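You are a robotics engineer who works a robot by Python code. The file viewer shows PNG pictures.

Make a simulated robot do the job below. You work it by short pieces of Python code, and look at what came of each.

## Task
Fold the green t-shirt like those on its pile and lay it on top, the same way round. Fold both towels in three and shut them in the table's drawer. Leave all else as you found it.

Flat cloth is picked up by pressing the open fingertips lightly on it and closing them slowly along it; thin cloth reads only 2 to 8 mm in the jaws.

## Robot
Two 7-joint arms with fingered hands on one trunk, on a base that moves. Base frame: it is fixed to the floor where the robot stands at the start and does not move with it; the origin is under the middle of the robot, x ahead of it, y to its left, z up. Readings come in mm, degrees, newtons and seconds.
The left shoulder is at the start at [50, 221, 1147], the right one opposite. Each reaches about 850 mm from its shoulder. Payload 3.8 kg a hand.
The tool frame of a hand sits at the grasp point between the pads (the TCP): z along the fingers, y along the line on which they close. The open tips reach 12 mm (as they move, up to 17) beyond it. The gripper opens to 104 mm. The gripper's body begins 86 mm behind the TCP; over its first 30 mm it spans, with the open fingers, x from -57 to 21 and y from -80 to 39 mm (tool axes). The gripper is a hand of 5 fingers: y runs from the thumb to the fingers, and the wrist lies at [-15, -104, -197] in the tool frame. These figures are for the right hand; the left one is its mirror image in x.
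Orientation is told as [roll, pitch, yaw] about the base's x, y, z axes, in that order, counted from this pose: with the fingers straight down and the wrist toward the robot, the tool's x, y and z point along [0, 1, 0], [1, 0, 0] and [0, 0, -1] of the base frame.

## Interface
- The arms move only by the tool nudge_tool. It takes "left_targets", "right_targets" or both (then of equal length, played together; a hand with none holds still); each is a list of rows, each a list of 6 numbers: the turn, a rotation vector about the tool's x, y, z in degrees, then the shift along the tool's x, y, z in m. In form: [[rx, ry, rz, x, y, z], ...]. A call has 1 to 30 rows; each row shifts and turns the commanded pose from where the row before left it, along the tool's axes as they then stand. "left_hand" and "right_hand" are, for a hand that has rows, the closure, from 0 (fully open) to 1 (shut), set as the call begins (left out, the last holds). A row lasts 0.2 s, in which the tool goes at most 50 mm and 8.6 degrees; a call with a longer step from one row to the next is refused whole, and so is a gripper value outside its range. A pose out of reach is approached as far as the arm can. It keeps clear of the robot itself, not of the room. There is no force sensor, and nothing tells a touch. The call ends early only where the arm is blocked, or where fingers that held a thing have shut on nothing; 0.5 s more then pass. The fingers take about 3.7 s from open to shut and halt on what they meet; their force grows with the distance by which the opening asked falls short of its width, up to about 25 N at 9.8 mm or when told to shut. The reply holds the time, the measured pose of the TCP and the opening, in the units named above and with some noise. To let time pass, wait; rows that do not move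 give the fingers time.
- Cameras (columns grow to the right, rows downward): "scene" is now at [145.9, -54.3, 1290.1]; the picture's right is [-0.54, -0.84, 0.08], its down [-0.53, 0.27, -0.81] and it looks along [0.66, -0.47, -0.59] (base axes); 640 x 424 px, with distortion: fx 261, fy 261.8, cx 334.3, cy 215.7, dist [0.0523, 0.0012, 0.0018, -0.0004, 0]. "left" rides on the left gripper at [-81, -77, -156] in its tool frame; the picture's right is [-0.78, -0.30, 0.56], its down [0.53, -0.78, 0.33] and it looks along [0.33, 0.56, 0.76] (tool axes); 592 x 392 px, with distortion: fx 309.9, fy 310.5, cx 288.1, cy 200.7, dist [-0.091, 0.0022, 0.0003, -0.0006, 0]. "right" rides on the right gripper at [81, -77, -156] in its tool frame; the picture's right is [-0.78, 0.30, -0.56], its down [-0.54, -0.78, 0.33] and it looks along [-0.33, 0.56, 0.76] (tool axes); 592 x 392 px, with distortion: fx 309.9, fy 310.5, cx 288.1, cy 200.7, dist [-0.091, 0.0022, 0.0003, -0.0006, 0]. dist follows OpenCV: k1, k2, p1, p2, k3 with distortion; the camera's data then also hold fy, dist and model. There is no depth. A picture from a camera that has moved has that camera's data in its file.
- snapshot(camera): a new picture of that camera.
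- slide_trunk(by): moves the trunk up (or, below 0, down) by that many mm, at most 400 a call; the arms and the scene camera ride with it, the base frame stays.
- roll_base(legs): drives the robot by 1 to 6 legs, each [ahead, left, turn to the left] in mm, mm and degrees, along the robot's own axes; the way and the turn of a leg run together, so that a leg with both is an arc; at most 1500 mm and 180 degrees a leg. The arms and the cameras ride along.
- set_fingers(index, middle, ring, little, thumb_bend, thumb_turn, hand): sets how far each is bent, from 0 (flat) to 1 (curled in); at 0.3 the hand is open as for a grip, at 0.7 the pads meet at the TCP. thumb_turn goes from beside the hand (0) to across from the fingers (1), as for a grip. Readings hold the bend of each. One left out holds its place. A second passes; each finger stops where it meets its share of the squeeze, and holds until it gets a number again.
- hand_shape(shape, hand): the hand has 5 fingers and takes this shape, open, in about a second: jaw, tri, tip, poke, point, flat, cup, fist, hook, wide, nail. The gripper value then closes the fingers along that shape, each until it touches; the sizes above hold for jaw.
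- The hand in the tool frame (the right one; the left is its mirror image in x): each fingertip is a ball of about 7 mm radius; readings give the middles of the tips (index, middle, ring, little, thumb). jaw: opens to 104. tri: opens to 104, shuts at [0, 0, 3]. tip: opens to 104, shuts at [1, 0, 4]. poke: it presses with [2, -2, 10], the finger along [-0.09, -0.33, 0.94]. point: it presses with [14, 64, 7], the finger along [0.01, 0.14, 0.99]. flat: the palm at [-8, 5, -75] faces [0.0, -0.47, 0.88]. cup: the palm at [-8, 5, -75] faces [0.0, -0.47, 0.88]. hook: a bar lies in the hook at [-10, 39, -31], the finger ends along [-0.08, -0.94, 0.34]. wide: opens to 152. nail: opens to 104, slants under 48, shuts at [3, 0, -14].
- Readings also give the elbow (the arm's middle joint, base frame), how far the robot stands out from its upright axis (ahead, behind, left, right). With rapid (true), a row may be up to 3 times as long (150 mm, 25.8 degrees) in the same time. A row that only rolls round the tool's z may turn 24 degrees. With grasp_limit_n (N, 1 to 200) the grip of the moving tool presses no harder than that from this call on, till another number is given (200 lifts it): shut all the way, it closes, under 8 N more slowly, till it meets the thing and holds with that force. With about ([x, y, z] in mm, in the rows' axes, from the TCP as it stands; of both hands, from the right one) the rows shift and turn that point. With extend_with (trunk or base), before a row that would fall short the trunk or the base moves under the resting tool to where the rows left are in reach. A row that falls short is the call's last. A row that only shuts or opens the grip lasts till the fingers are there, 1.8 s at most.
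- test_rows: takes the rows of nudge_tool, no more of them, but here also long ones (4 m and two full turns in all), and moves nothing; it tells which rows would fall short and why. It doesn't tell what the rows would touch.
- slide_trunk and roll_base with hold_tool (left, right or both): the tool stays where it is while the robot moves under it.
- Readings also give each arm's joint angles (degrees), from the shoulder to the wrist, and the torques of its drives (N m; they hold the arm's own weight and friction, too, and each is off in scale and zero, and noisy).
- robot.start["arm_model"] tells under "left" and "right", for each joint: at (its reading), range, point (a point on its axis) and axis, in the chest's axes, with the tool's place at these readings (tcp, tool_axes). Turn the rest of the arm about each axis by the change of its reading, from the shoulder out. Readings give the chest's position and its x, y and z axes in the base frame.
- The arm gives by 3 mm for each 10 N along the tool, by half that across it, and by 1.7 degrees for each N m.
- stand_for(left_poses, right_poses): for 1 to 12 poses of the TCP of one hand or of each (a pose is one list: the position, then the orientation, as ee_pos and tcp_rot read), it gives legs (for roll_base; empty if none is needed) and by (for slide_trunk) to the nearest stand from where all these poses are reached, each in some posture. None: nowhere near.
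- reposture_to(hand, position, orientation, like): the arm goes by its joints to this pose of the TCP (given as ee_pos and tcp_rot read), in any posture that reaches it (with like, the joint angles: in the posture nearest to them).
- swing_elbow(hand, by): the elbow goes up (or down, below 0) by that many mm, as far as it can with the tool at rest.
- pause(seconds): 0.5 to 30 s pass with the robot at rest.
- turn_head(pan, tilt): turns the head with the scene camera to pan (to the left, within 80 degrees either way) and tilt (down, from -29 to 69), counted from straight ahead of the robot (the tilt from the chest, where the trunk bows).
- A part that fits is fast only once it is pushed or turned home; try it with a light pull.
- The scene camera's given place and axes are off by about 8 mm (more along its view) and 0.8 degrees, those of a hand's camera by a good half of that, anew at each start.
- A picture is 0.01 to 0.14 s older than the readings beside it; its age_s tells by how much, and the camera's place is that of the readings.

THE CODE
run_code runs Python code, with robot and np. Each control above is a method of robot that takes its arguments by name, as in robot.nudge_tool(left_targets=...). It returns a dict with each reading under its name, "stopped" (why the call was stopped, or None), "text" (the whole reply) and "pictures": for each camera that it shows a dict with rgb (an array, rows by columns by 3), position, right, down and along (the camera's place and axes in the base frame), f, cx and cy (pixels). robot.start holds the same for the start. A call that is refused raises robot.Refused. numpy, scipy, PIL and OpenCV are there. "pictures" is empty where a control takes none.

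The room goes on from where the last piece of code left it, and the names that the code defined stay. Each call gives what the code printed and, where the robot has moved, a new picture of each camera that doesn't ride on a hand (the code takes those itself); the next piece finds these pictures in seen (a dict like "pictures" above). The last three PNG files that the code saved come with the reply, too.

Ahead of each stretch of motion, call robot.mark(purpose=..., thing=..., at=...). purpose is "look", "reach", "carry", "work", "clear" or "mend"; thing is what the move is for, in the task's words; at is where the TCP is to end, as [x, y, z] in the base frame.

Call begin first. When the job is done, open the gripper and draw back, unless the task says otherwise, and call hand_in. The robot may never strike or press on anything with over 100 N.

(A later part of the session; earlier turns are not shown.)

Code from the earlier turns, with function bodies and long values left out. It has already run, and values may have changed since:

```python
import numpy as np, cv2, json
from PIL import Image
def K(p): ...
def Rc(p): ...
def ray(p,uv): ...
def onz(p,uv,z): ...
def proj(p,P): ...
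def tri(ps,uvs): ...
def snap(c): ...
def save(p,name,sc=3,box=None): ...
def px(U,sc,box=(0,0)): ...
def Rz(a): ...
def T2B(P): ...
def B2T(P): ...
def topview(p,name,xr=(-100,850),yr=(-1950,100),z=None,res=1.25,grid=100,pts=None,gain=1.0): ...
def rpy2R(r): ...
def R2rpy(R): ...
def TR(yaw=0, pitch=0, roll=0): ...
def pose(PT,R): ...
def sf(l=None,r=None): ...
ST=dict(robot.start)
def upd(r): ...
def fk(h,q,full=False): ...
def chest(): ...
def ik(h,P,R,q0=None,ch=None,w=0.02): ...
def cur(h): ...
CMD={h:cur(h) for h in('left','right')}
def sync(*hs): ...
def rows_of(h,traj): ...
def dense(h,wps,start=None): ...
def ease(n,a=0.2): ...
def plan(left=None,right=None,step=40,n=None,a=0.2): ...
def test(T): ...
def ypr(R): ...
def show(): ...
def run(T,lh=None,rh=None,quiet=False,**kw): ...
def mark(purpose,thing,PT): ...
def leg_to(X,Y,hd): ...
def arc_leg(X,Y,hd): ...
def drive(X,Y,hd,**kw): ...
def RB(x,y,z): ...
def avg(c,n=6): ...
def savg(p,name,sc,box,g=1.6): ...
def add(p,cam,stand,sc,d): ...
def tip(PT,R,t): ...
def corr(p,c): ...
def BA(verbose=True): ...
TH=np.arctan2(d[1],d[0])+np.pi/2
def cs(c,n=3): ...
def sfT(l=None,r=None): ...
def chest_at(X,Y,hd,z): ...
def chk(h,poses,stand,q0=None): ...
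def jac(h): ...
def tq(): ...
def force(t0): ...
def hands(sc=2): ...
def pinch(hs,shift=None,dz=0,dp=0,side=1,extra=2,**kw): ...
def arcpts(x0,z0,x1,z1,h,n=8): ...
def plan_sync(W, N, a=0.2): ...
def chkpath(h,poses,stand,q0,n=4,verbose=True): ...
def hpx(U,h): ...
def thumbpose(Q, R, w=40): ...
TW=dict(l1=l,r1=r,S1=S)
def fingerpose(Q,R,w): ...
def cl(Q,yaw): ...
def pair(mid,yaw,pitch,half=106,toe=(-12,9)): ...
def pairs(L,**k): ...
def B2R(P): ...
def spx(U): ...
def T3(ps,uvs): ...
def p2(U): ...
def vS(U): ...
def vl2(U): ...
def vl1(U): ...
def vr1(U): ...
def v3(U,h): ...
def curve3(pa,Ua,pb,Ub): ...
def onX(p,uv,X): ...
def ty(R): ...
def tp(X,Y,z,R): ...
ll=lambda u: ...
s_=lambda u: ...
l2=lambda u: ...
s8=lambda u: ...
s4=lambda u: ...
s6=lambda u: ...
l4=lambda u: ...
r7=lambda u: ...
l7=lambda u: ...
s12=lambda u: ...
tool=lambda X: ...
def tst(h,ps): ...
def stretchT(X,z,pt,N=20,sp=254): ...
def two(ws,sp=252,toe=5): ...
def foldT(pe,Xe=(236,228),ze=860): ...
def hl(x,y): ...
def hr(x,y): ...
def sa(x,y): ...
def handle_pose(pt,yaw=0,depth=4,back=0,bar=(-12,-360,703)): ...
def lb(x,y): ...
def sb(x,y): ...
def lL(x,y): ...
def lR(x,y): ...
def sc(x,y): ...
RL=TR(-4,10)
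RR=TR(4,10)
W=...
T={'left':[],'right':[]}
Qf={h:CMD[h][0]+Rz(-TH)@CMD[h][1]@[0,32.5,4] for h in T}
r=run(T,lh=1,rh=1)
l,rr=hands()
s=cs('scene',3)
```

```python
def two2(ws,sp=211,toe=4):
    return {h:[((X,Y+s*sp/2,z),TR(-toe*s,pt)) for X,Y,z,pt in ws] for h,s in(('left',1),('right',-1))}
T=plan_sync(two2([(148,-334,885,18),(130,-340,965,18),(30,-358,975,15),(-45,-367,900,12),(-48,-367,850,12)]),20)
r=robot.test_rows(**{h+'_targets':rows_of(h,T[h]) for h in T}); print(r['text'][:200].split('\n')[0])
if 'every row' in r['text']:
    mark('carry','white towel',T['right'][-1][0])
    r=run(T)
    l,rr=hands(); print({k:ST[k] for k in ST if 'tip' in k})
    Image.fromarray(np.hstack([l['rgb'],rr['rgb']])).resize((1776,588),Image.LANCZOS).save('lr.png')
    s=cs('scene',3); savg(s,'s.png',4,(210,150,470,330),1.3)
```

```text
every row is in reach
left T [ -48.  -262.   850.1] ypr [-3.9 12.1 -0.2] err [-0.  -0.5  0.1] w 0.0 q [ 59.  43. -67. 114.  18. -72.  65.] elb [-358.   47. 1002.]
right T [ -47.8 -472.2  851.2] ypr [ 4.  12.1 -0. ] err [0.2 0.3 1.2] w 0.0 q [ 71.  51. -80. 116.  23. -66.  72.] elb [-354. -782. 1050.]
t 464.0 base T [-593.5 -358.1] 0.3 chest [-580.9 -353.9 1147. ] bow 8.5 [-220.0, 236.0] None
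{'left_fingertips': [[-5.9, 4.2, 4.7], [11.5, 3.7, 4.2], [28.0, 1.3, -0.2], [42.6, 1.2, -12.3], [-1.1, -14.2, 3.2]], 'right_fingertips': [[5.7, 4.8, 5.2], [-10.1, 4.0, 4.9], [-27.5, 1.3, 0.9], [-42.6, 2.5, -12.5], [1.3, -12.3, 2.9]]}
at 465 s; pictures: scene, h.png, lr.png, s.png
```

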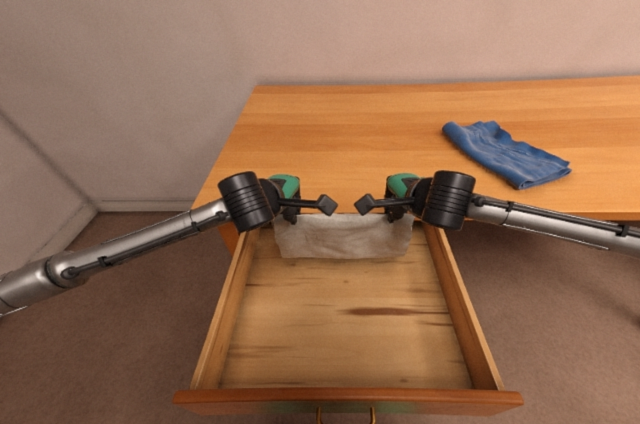

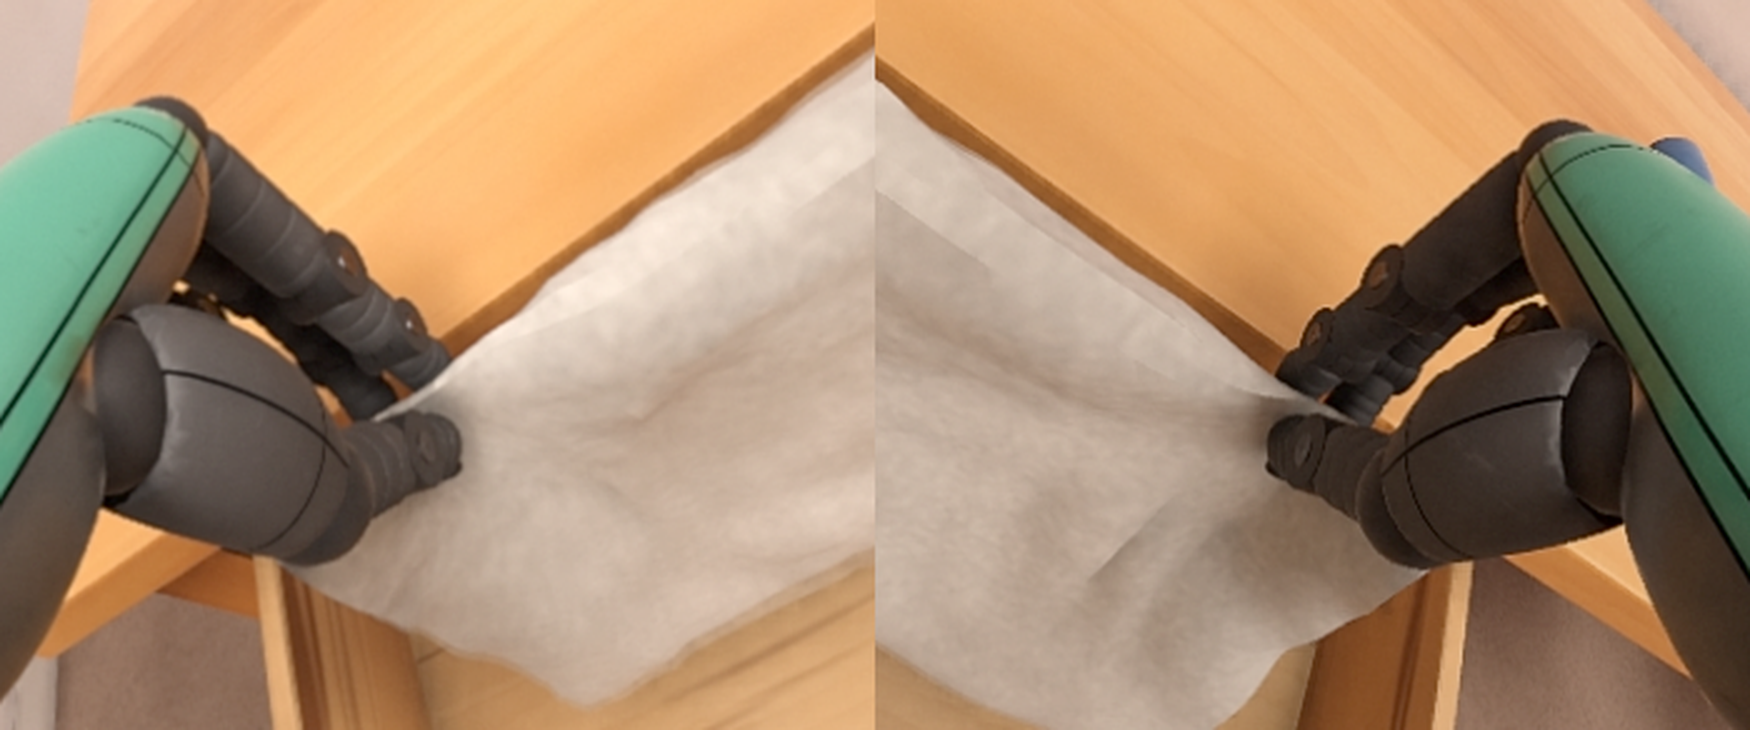

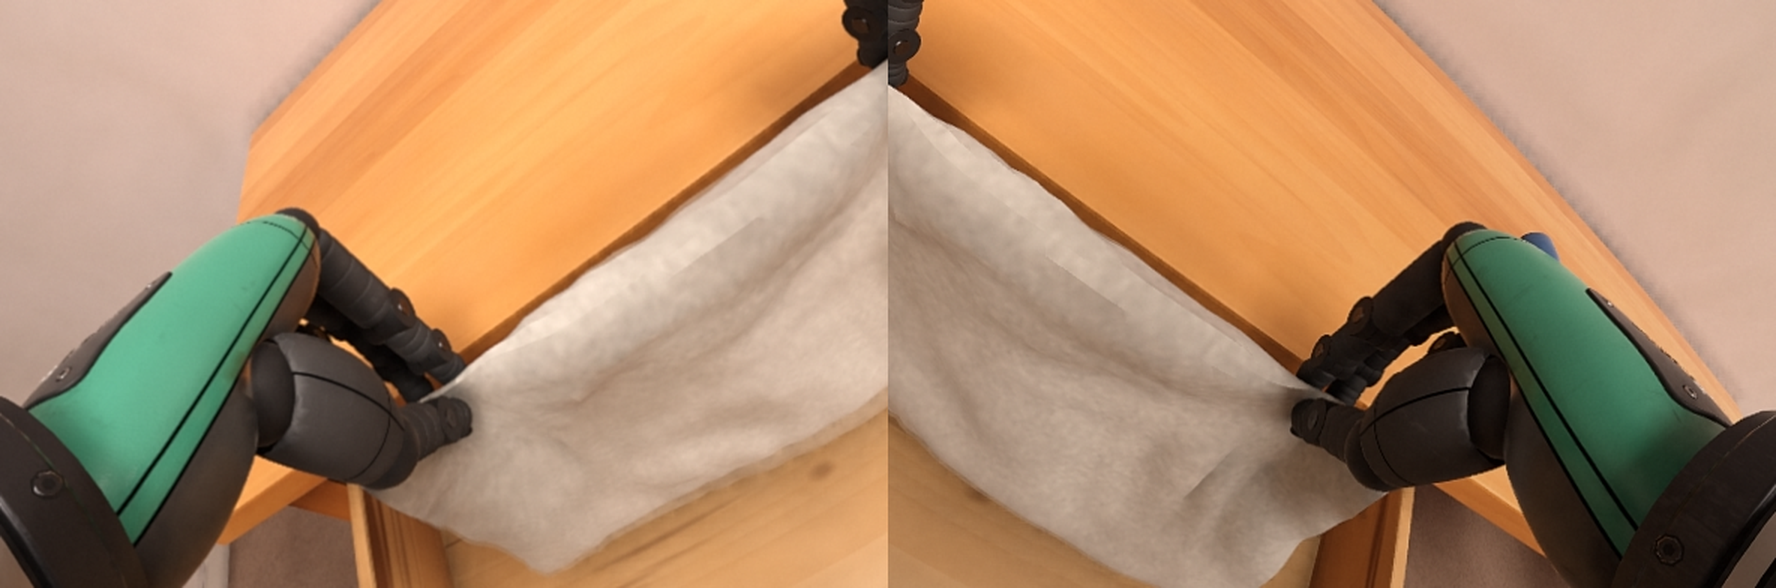

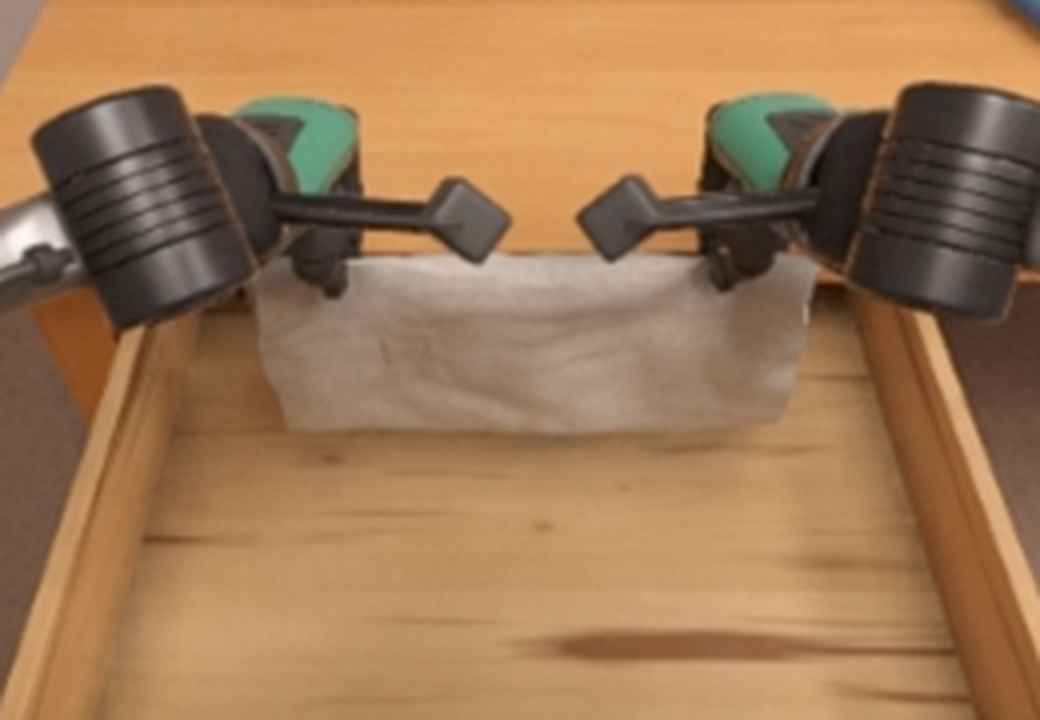

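```python
s=cs('scene',3); l=cs('left',2); rr=cs('right',2)
def sd(x,y): return (210+x/4-0.375,150+y/4-0.375)
print(T3([l,s],[lL(545,573),sd(290,430)]))
curve3(l,np.array([lL(600,548),lL(700,490),lL(800,442)]),s,[sd(290,430),sd(530,433),sd(775,422)])
curve3(rr,np.array([lR(920,440),lR(1000,500),lR(1100,545),lR(1200,585)]),s,[sd(290,430),sd(530,433),sd(775,422)])
savg(s,'s.png',4,(210,150,470,330),1.3)
```

```text
(array([-104.3, -236.4,  762.4]), [5.3, 5.3])
[-111. -275.  775.] 30 0.1
[-108. -321.  769.] 65 0.2
[-112. -363.  775.] 96 0.0
[-117. -358.  783.] 92 0.2
[-123. -393.  793.] 119 0.1
[-120. -431.  792.] 149 0.1
[-117. -475.  791.] 182 0.0
at 468 s; pictures: s.png
```

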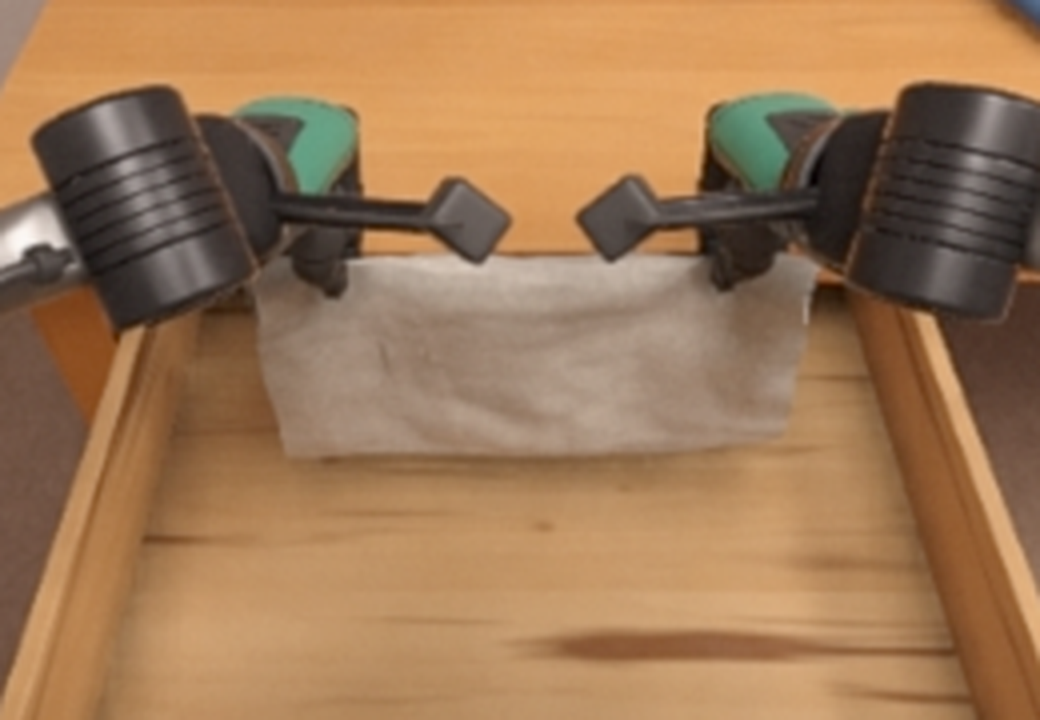

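```python
s=cs('scene',3); l=cs('left',2); rr=cs('right',2)
savg(s,'s.png',4,(210,150,470,330),1.3)
Image.fromarray(np.hstack([l['rgb'],rr['rgb']])).resize((1776,588),Image.LANCZOS).save('lr.png')
```

```text
at 468 s; pictures: s.png, lr.png
```

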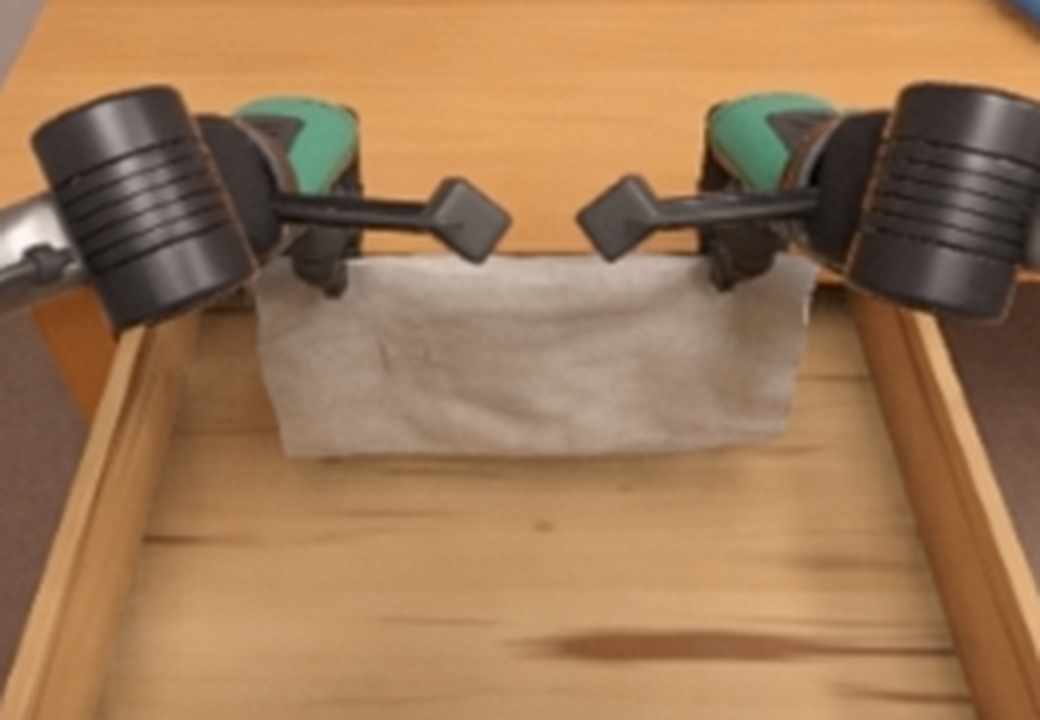

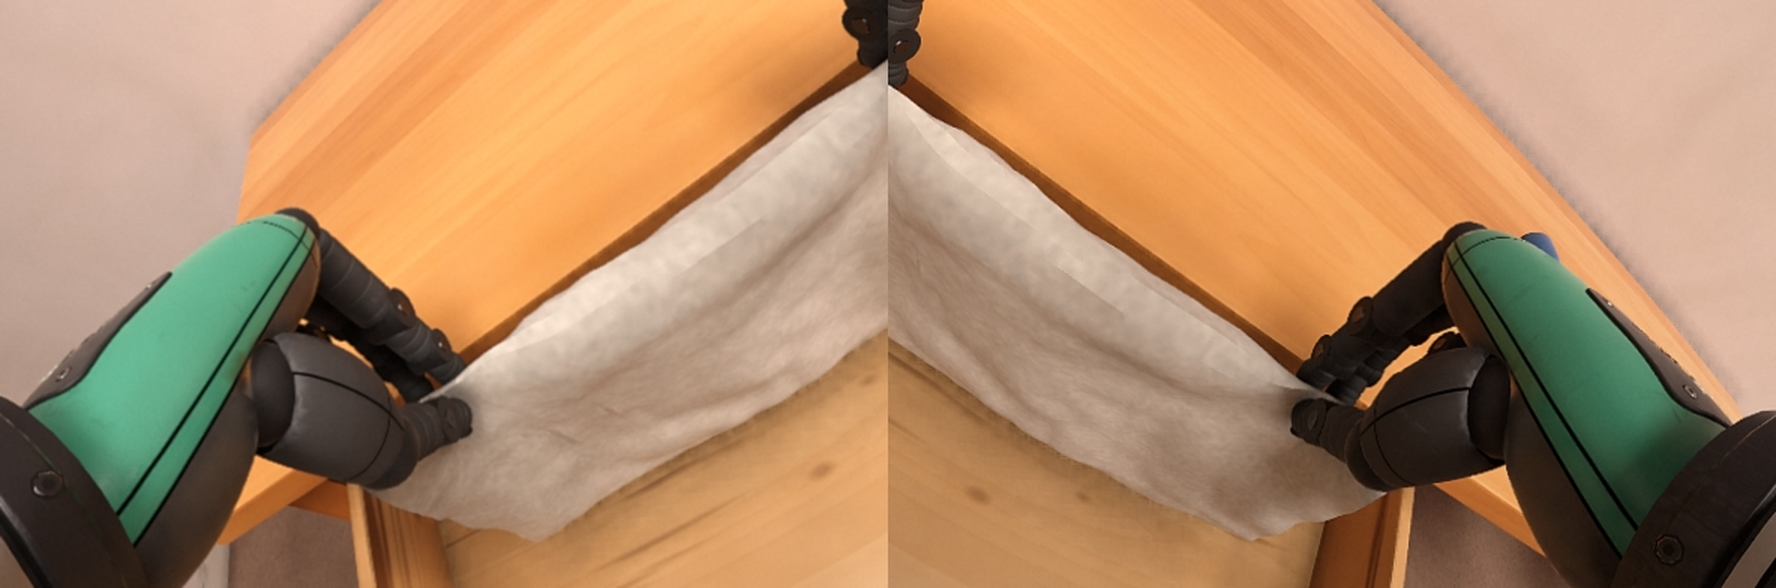

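```python
T=plan_sync(two2([(-42,-367,812,13),(-72,-367,772,14),(-128,-367,718,15),(-184,-367,681,16)]),16)
r=robot.test_rows(**{h+'_targets':rows_of(h,T[h]) for h in T}); print(r['text'][:200].split('\n')[0])
if 'every row' in r['text']:
    mark('carry','white towel',T['right'][-1][0])
    r=run(T)
    l,rr=hands(); print({k:ST[k] for k in ST if 'tip' in k})
    Image.fromarray(np.hstack([l['rgb'],rr['rgb']])).resize((1776,588),Image.LANCZOS).save('lr.png')
    s=cs('scene',3); savg(s,'s.png',4,(210,200,470,400),1.3)
```

```text
every row is in reach
left T [-183.7 -262.   682.3] ypr [-4.2 16.3  0.1] err [ 0.3 -0.5  1.3] w 0.0 q [ 34.  46. -81. 117. -22. -65.  89.] elb [-443.   59.  943.]
right T [-182.7 -472.   684. ] ypr [ 4.1 16.3 -0. ] err [1.3 0.5 3. ] w 0.0 q [ 46.  52. -93. 119. -20. -65.  98.] elb [-419. -787.  980.]
t 472.1 base T [-593.4 -358. ] 0.3 chest [-581.5 -353.8 1147.4] bow 8.4 [-220.0, 236.0] None
{'left_fingertips': [[-5.9, 4.2, 4.7], [11.5, 3.7, 4.2], [28.6, 0.9, 0.9], [42.6, 1.2, -12.3], [-1.1, -14.2, 3.2]], 'right_fingertips': [[5.7, 4.8, 5.2], [-10.1, 4.0, 4.9], [-27.5, 1.3, 0.9], [-42.6, 2.5, -12.5], [2.1, -11.1, 4.0]]}
at 472 s; pictures: scene, h.png, lr.png, s.png
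```

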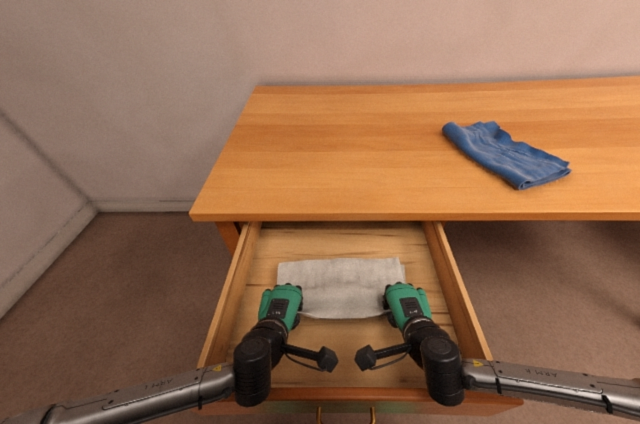

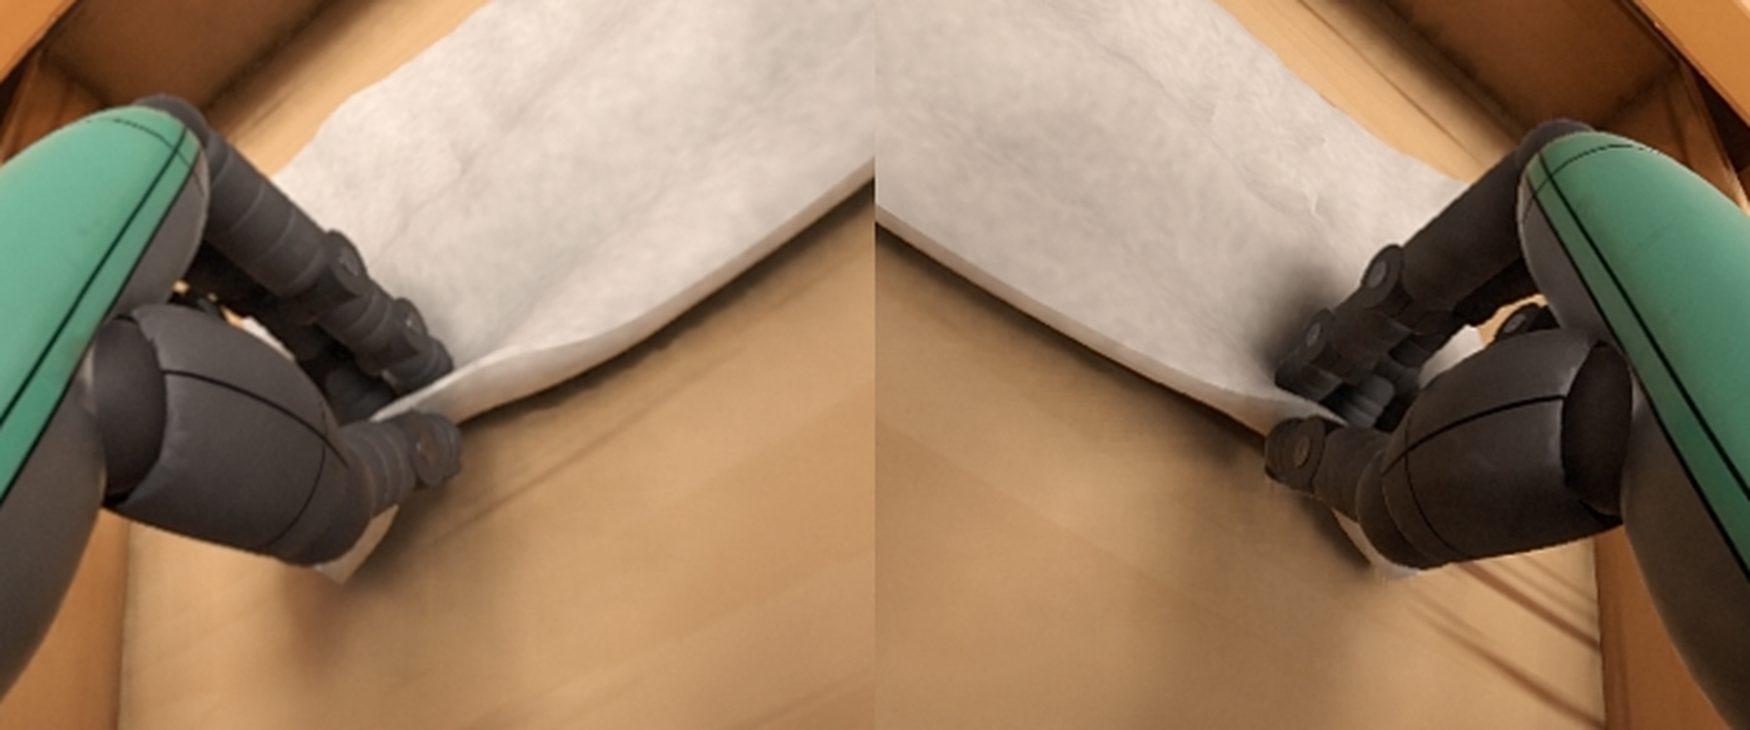

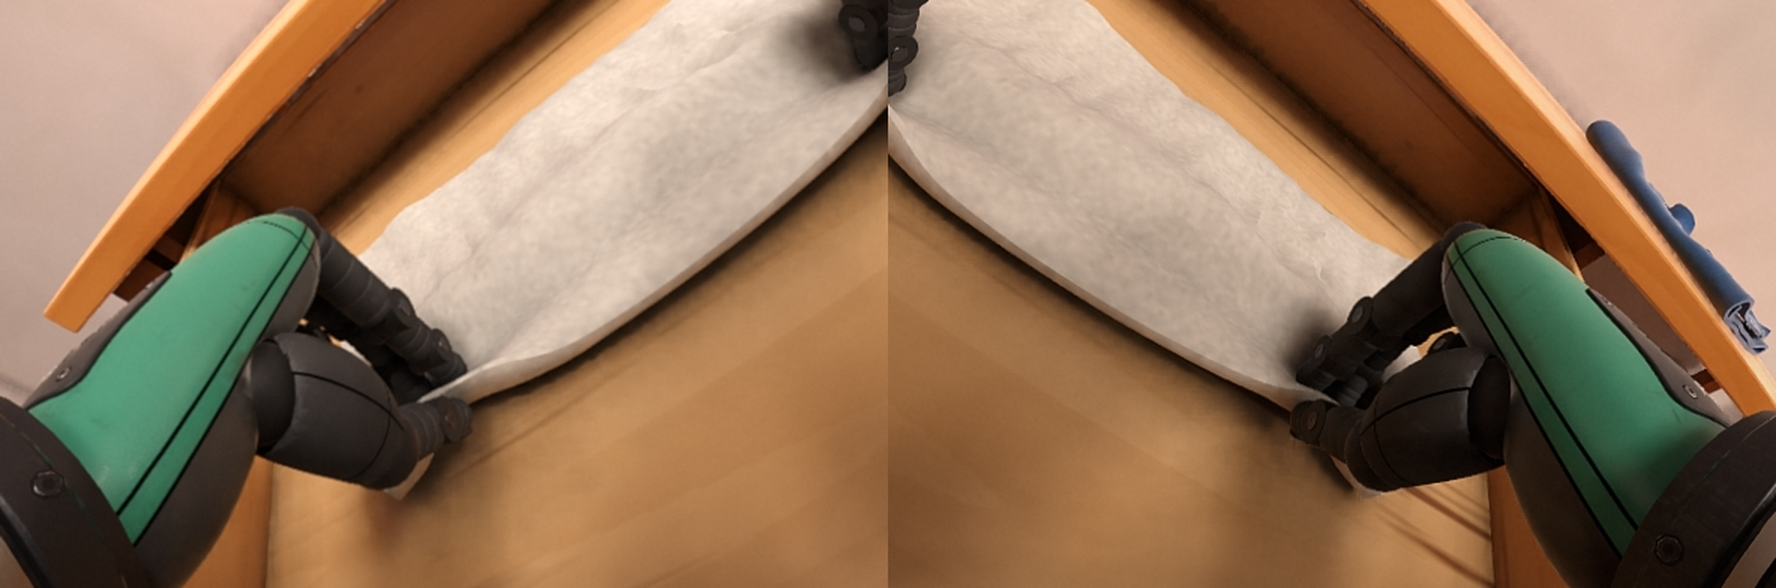

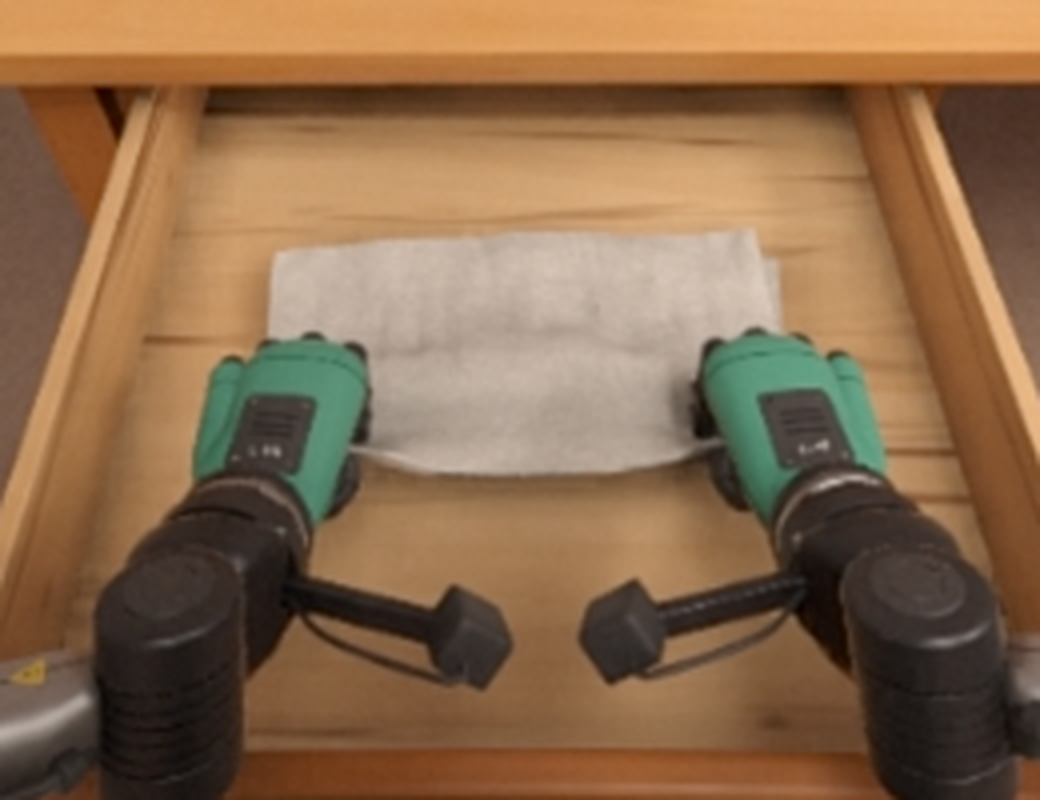

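```python
def se(x,y): return (210+x/4-0.375,200+y/4-0.375)
print('back wall',B2T(onz(l,np.array([lL(335,200),lL(430,115),lL(540,18)]),659)).round(0).tolist(),B2T(onz(rr,np.array([lR(1430,215),lR(1300,108),lR(1190,15)]),659)).round(0).tolist())
print('far edge',T3([l,s],[lL(357,262),se(275,253)]),B2T(onz(s,np.array([se(275,253),se(520,233),se(753,230),se(778,260)]),690)).round(0).tolist())
print('near',B2T(onz(s,np.array([se(540,473)]),672)).round(0))
T={'left':[],'right':[]}
Qf={h:cur(h)[0]+Rz(-TH)@CMD[h][1]@[0,11.5,4] for h in T}; print(Qf)
for i in range(8):
    w=min(44,8+5.6*(i+1)); pt=min(16,np.degrees(np.arcsin(10/(w+15))))
    for h,yw in(('left',-4),('right',4)):
        T[h].append(fingerpose(Qf[h]+[0,0,0.5],TR(yw,pt),w))
for dz,dx in((8,0),(20,2),(32,10),(38,22)):
    for h,yw in(('left',-4),('right',4)):
        T[h].append(fingerpose(Qf[h]+[dx,0,dz],TR(yw,9.7-dz/6),44))
mark('clear','white towel',T['right'][-1][0])
r=run(T,lh=1-44/104,rh=1-44/104)
l,rr=hands()
Image.fromarray(np.hstack([l['rgb'],rr['rgb']])).resize((1776,588),Image.LANCZOS).save('lr.png')
s=cs('scene',3); savg(s,'s.png',4,(210,200,470,400),1.3)
```

```text
back wall [[124.0, -191.0, 659.0], [121.0, -315.0, 659.0], [122.0, -441.0, 659.0]] [[121.0, -556.0, 659.0], [105.0, -394.0, 659.0], [105.0, -276.0, 659.0]]
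far edge (array([ -56.5, -215.3,  679.6]), [13.1, 13.1]) [[-69.0, -206.0, 690.0], [-54.0, -362.0, 690.0], [-52.0, -512.0, 690.0], [-74.0, -524.0, 690.0]]
near [[-201. -372.  672.]]
{'left': array([-171.6, -262.9,  681.6]), 'right': array([-170.6, -471.2,  683.3])}
left T [-179.4 -261.5  722.6] ypr [-4.1  3.3 -0.2] err [-0.3 -0.7  0.7] w 44.5 q [ 42.  48. -76. 122.   5. -71.  76.] elb [-416.   64.  964.]
right T [-177.9 -473.   724.5] ypr [4.  3.3 0.2] err [0.3 0.2 0.9] w 44.5 q [ 55.  54. -89. 124.   8. -67.  84.] elb [-398. -795. 1008.]
t 475.0 base T [-593.5 -358.1] 0.3 chest [-580.8 -353.8 1146.8] bow 8.5 [-220.0, 236.0] None
at 475 s; pictures: scene, h.png, lr.png, s.png
```

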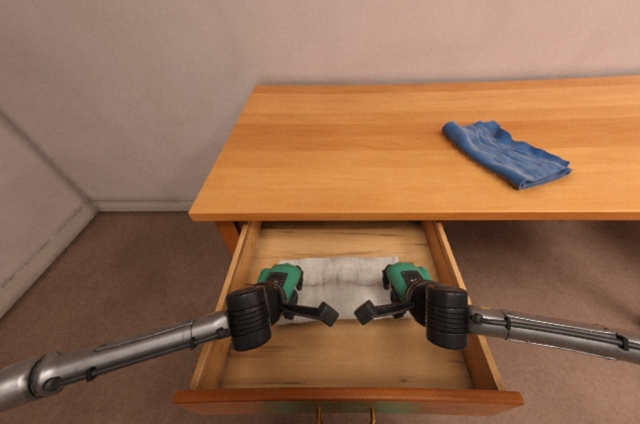

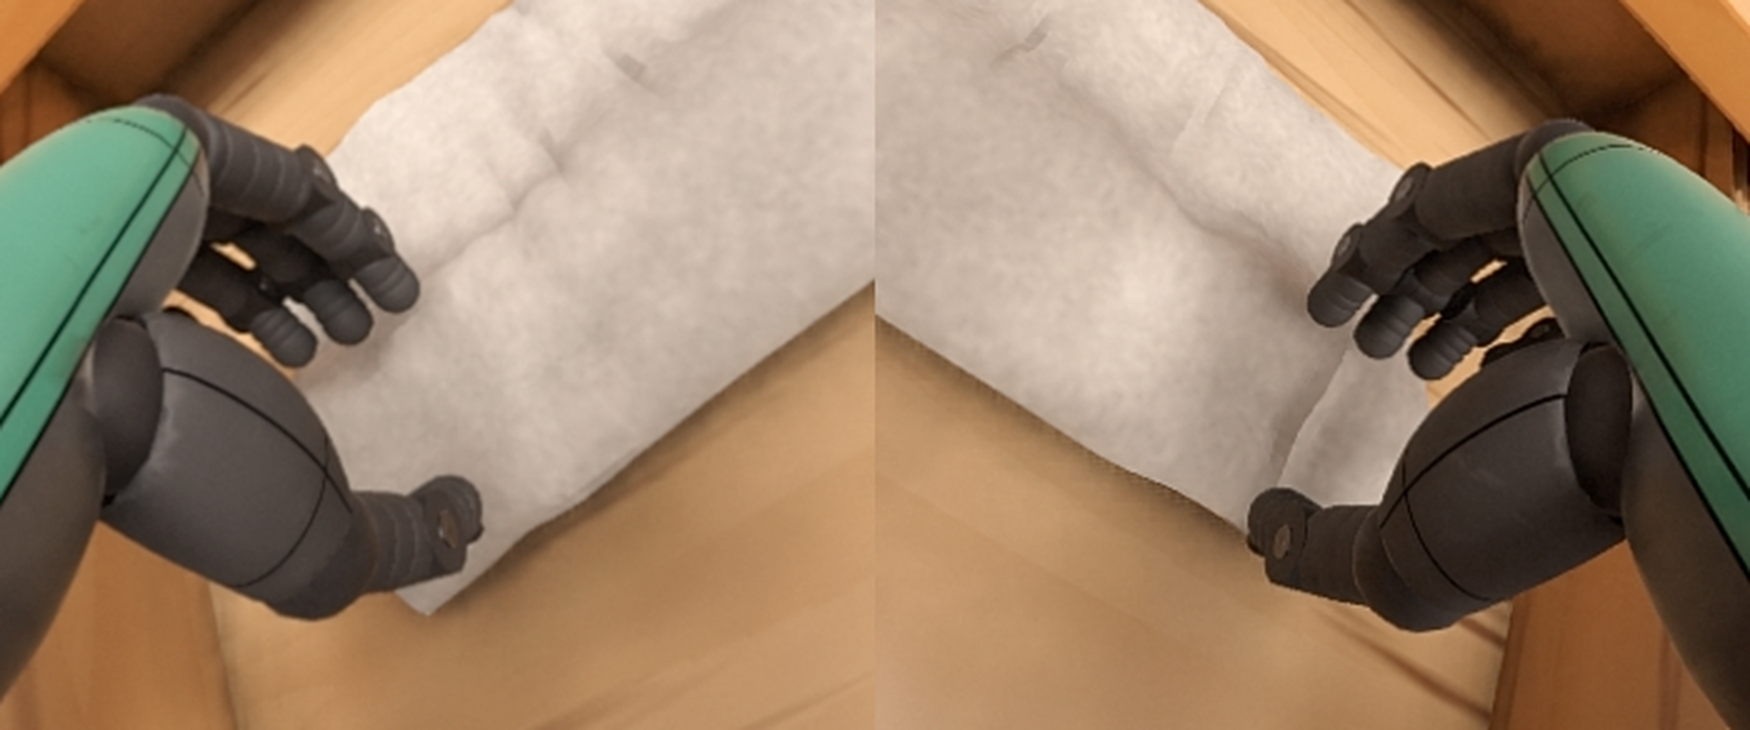

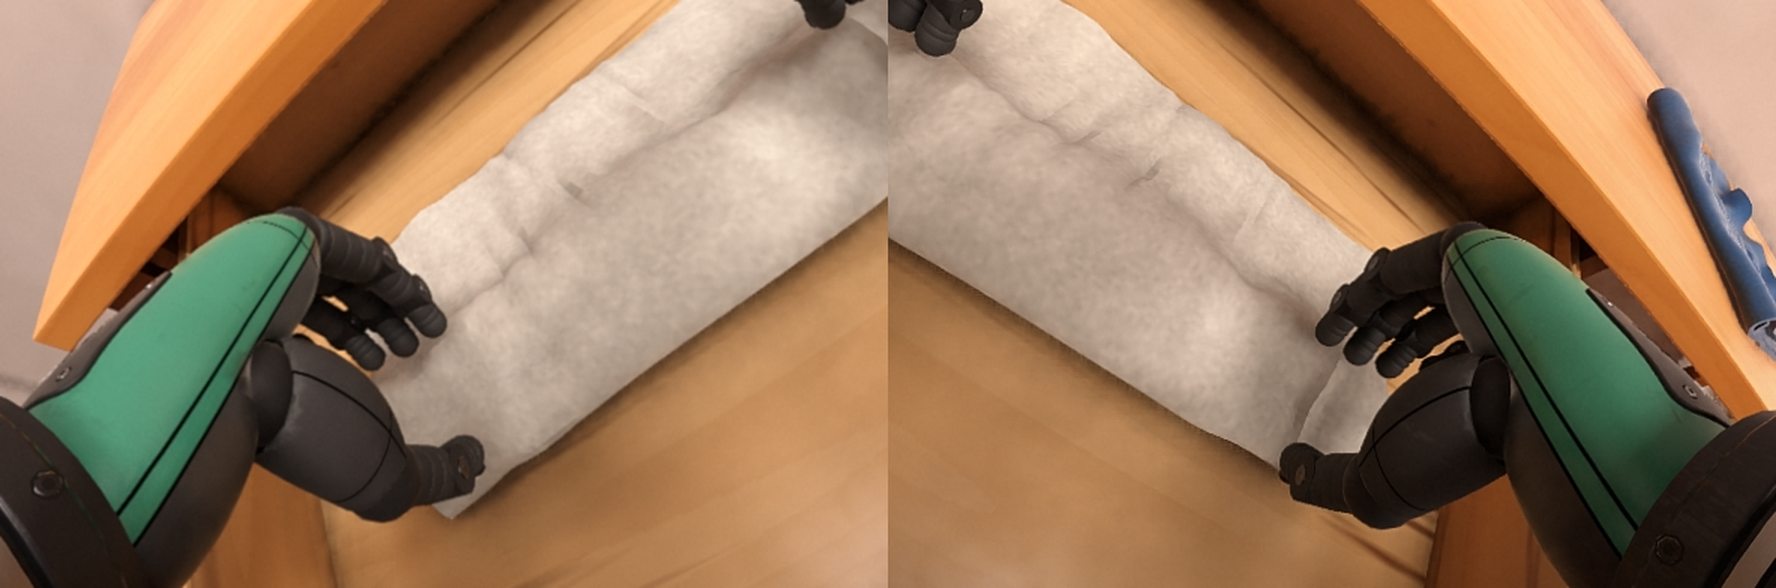

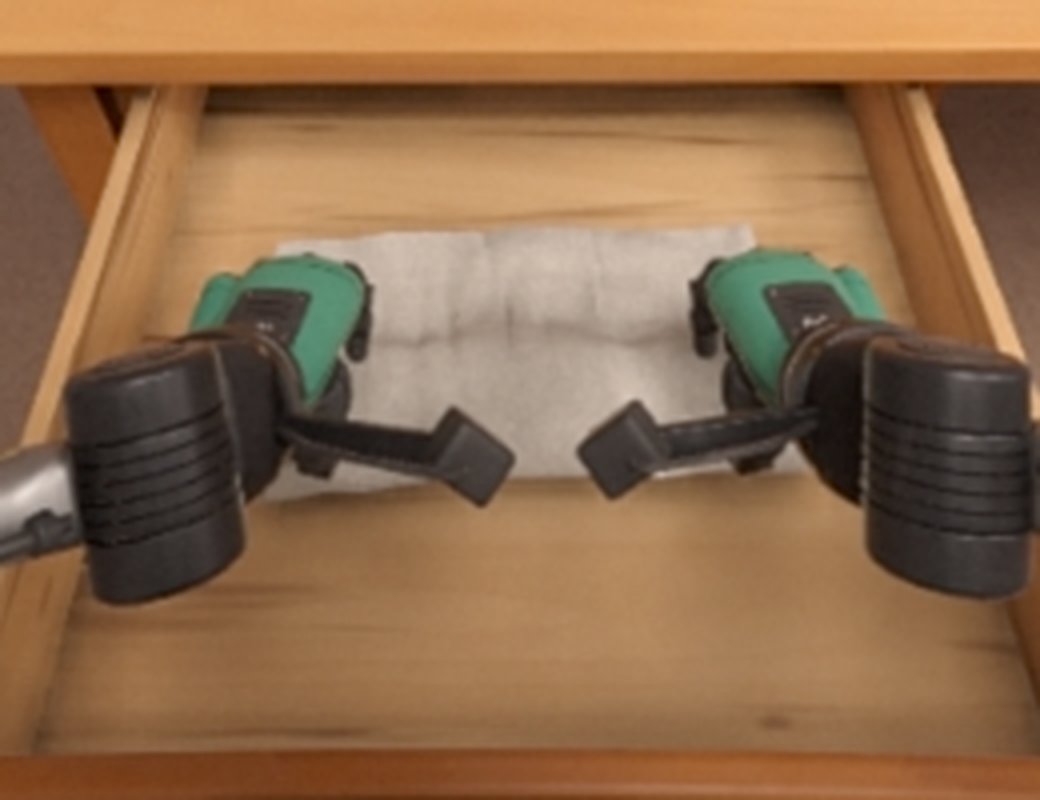

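```python
def heights(pa,pb,pts,zs=np.arange(655,730,1.0),w=14):
    out=[]
    ga=pa['rgb'].astype(np.float32).mean(2); gb=pb['rgb'].astype(np.float32).mean(2)
    g=np.stack(np.meshgrid(np.arange(-w,w+.1,1.0),np.arange(-w,w+.1,1.0)),-1)
    for X,Y in pts:
        sc_=[]
        for z in zs:
            P=T2B(np.c_[g.reshape(-1,2)+[X,Y],np.full(g.shape[0]**2,z)])
            v=[]
            for p,im in((pa,ga),(pb,gb)):
                uv=proj(p,P).reshape(g.shape).astype(np.float32)
                a=cv2.remap(im,uv[...,0],uv[...,1],cv2.INTER_LINEAR); a=cv2.GaussianBlur(a,(0,0),0.8)-cv2.GaussianBlur(a,(0,0),4); a-=a.mean(); v.append(a/(np.linalg.norm(a)+1e-6))
            sc_.append((v[0]*v[1]).sum())
        i=int(np.argmax(sc_)); out.append((zs[i],round(float(sc_[i]),2)))
    return out
l=cs('left',8); rr=cs('right',8)
for Y in(-300,-340,-380,-420):
    print(Y,heights(l,rr,[(X,Y) for X in(-195,-175,-155,-135,-115,-95,-75,-62)],w=10))
print('mark',T3([l,rr],[lL(575,188),lR(1148,176)]))
print('near L',B2T(onz(l,np.array([lL(452,519),lL(600,402),lL(750,295),lL(886,197)]),668)).round(0).tolist())
print('near R',B2T(onz(rr,np.array([lR(890,241),lR(1050,336),lR(1170,410),lR(1278,468)]),668)).round(0).tolist())
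curve3(l,np.array([lL(420,212),lL(500,152),lL(580,82),lL(660,15)]),s,[se(278,243),se(390,233),se(520,227),se(640,228),se(750,225)])
```

```text
-300 [(np.float64(671.0), 0.58), (np.float64(674.0), 0.66), (np.float64(687.0), 0.82), (np.float64(682.0), 0.78), (np.float64(675.0), 0.82), (np.float64(670.0), 0.9), (np.float64(671.0), 0.89), (np.float64(676.0), 0.9)]
-340 [(np.float64(679.0), 0.88), (np.float64(683.0), 0.8), (np.float64(688.0), 0.82), (np.float64(691.0), 0.87), (np.float64(681.0), 0.82), (np.float64(675.0), 0.91), (np.float64(676.0), 0.94), (np.float64(677.0), 0.97)]
-380 [(np.float64(682.0), 0.87), (np.float64(682.0), 0.72), (np.float64(692.0), 0.76), (np.float64(692.0), 0.79), (np.float64(681.0), 0.89), (np.float64(677.0), 0.93), (np.float64(677.0), 0.95), (np.float64(680.0), 0.96)]
-420 [(np.float64(683.0), 0.84), (np.float64(683.0), 0.74), (np.float64(690.0), 0.89), (np.float64(691.0), 0.86), (np.float64(677.0), 0.91), (np.float64(676.0), 0.88), (np.float64(676.0), 0.95), (np.float64(678.0), 0.95)]
mark (array([-107.6, -356.8,  680.5]), [0.3, 0.3])
near L [[-214.0, -217.0, 668.0], [-203.0, -307.0, 668.0], [-200.0, -382.0, 668.0], [-200.0, -447.0, 668.0]]
near R [[-204.0, -300.0, 668.0], [-199.0, -371.0, 668.0], [-198.0, -431.0, 668.0], [-195.0, -491.0, 668.0]]
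[ -56. -280.  692.] 48 0.3
[ -42. -339.  675.] 87 0.3
[ -43. -400.  678.] 126 0.3
[ -43. -458.  679.] 163 0.0
at 475 s; pictures: none, as the robot has not moved
```

```python
TW['d2']=(s,l,rr)
T=plan_sync(two2([(-125,-367,728,15),(-104,-367,712,21)]),8)
T1=plan_sync(two2([(-104,-367,712,21)]),2)
mark('work','white towel',(16,-472,686))
r=run(T,lh=1,rh=1,quiet=True)
T=plan_sync(two2([(-103,-367,690,22),(-100,-367,683.5,23),(-40,-367,684.5,32)]),10)
r=robot.test_rows(**{h+'_targets':rows_of(h,T[h]+[two2([(17,-367,686,42)])[h][0]]) for h in T}); print(r['text'][:200].split('\n')[0])
if 'every row' in r['text']:
    r=run(T)
    l=cs('left',4); rr=cs('right',4)
    Image.fromarray(np.hstack([l['rgb'],rr['rgb']])).resize((1776,588),Image.LANCZOS).save('lr.png')
    s=cs('scene',3); savg(s,'s.png',4,(210,200,470,400),1.3)
```

```text
every row is in reach
left T [ -39.6 -262.1  684.8] ypr [-4. 32.  0.] err [ 0.4 -0.6  0.3] w 0.0 q [ 40.  35. -76.  92. -37. -51.  99.] elb [-404.   14.  929.]
right T [ -39.1 -472.   685.2] ypr [ 4.3 32.1 -0.3] err [0.9 0.5 0.7] w 0.0 q [ 49.  41. -88.  93. -35. -53. 107.] elb [-383. -743.  960.]
t 479.6 base T [-593.5 -358.1] 0.3 chest [-581.  -353.7 1147.4] bow 8.4 [-220.0, 236.0] None
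at 480 s; pictures: scene, lr.png, s.png
```

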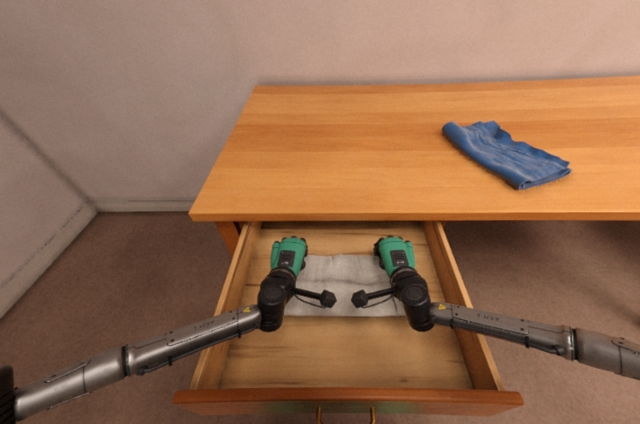

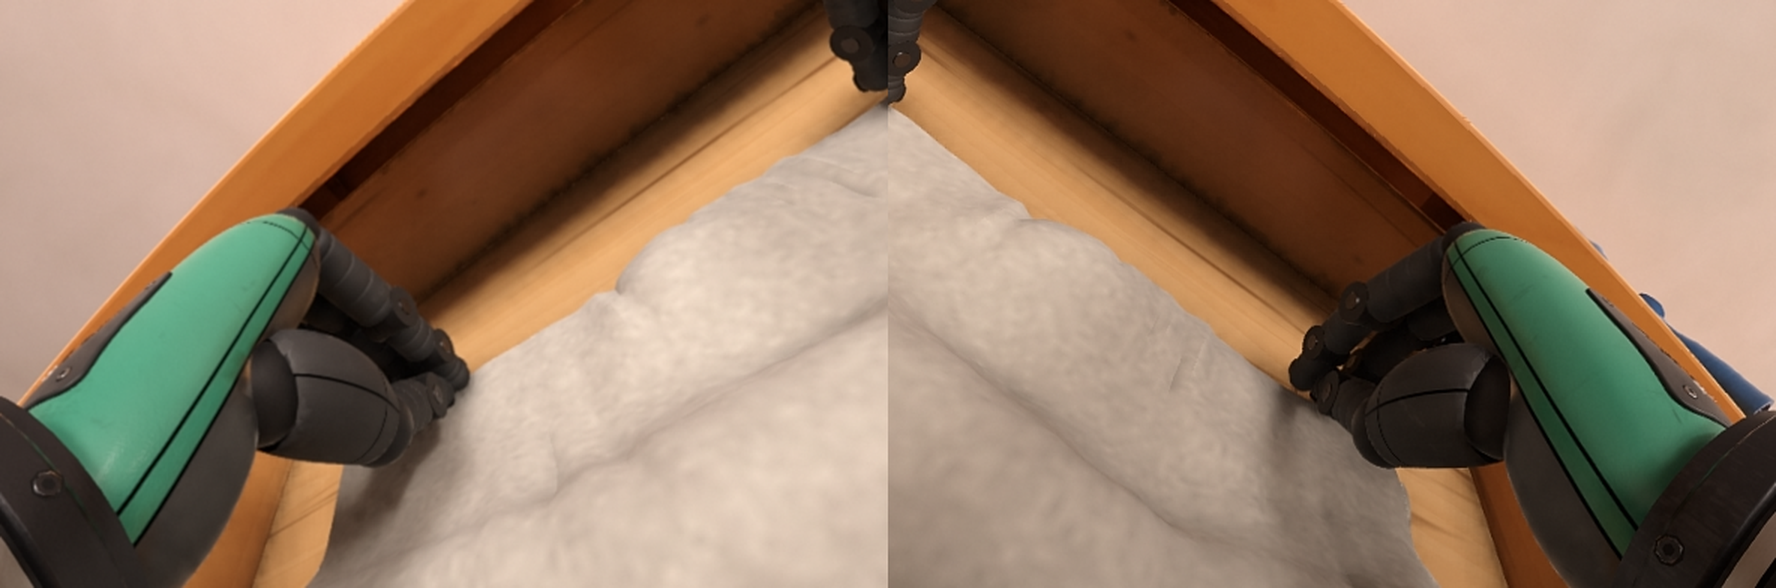

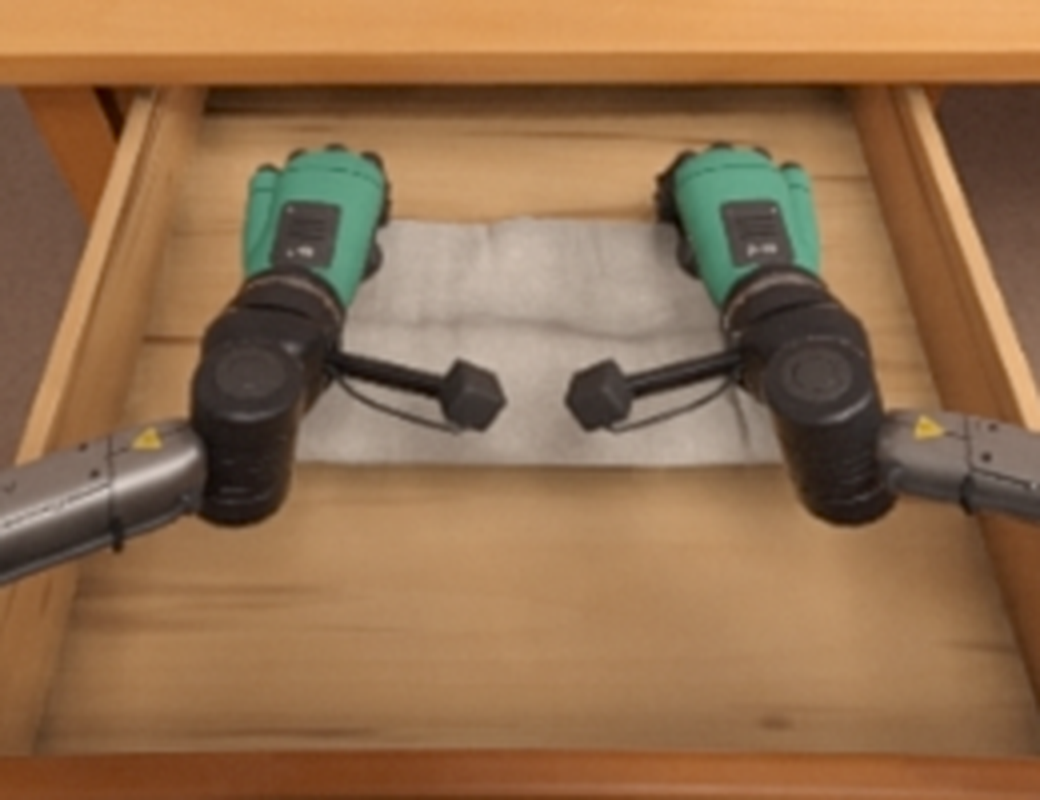

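```python
l=cs('left',8); rr=cs('right',8); s=cs('scene',8)
for Y in(-330,-367,-400):
    print(Y,[(int(a),b) for a,b in heights(l,rr,[(X,Y) for X in(-125,-115,-105,-95,-85,-75,-65,-55,-45)],w=7)])
print('notch',T3([l,rr],[lL(615,291),lR(1030,217)]))
print('near',B2T(onz(s,np.array([se(300,462),se(520,466),se(780,465)]),668)).round(0).tolist())
print('far',B2T(onz(s,np.array([se(390,222),se(520,217),se(650,221)]),675)).round(0).tolist())
print(ST['left_joint torques'],ST['right_joint torques'])
savg(l,'a.png',2,(0,100,592,392),1.0); savg(rr,'b.png',2,(0,100,592,392),1.0)
```

```text
-330 [(655, 0.0), (717, 0.09), (701, 0.47), (683, 0.37), (723, 0.54), (721, 0.93), (718, 0.91), (714, 0.92), (709, 0.93)]
-367 [(706, 0.33), (695, 0.58), (729, 0.8), (725, 0.84), (727, 0.8), (727, 0.79), (723, 0.81), (719, 0.86), (714, 0.86)]
-400 [(724, 0.12), (714, 0.23), (691, 0.55), (691, 0.48), (717, 0.79), (728, 0.89), (723, 0.85), (719, 0.87), (701, 0.89)]
notch (array([ -33.7, -340.9,  672. ]), [1.3, 1.3])
near [[-192.0, -236.0, 668.0], [-195.0, -361.0, 668.0], [-194.0, -507.0, 668.0]]
far [[-35.0, -276.0, 675.0], [-32.0, -363.0, 675.0], [-35.0, -449.0, 675.0]]
[12.71, 1.54, 4.09, 6.48, -1.08, -0.1, -0.09] [10.14, 1.82, 7.4, 4.35, -0.87, -0.32, -0.13]
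at 480 s; pictures: a.png, b.png
```

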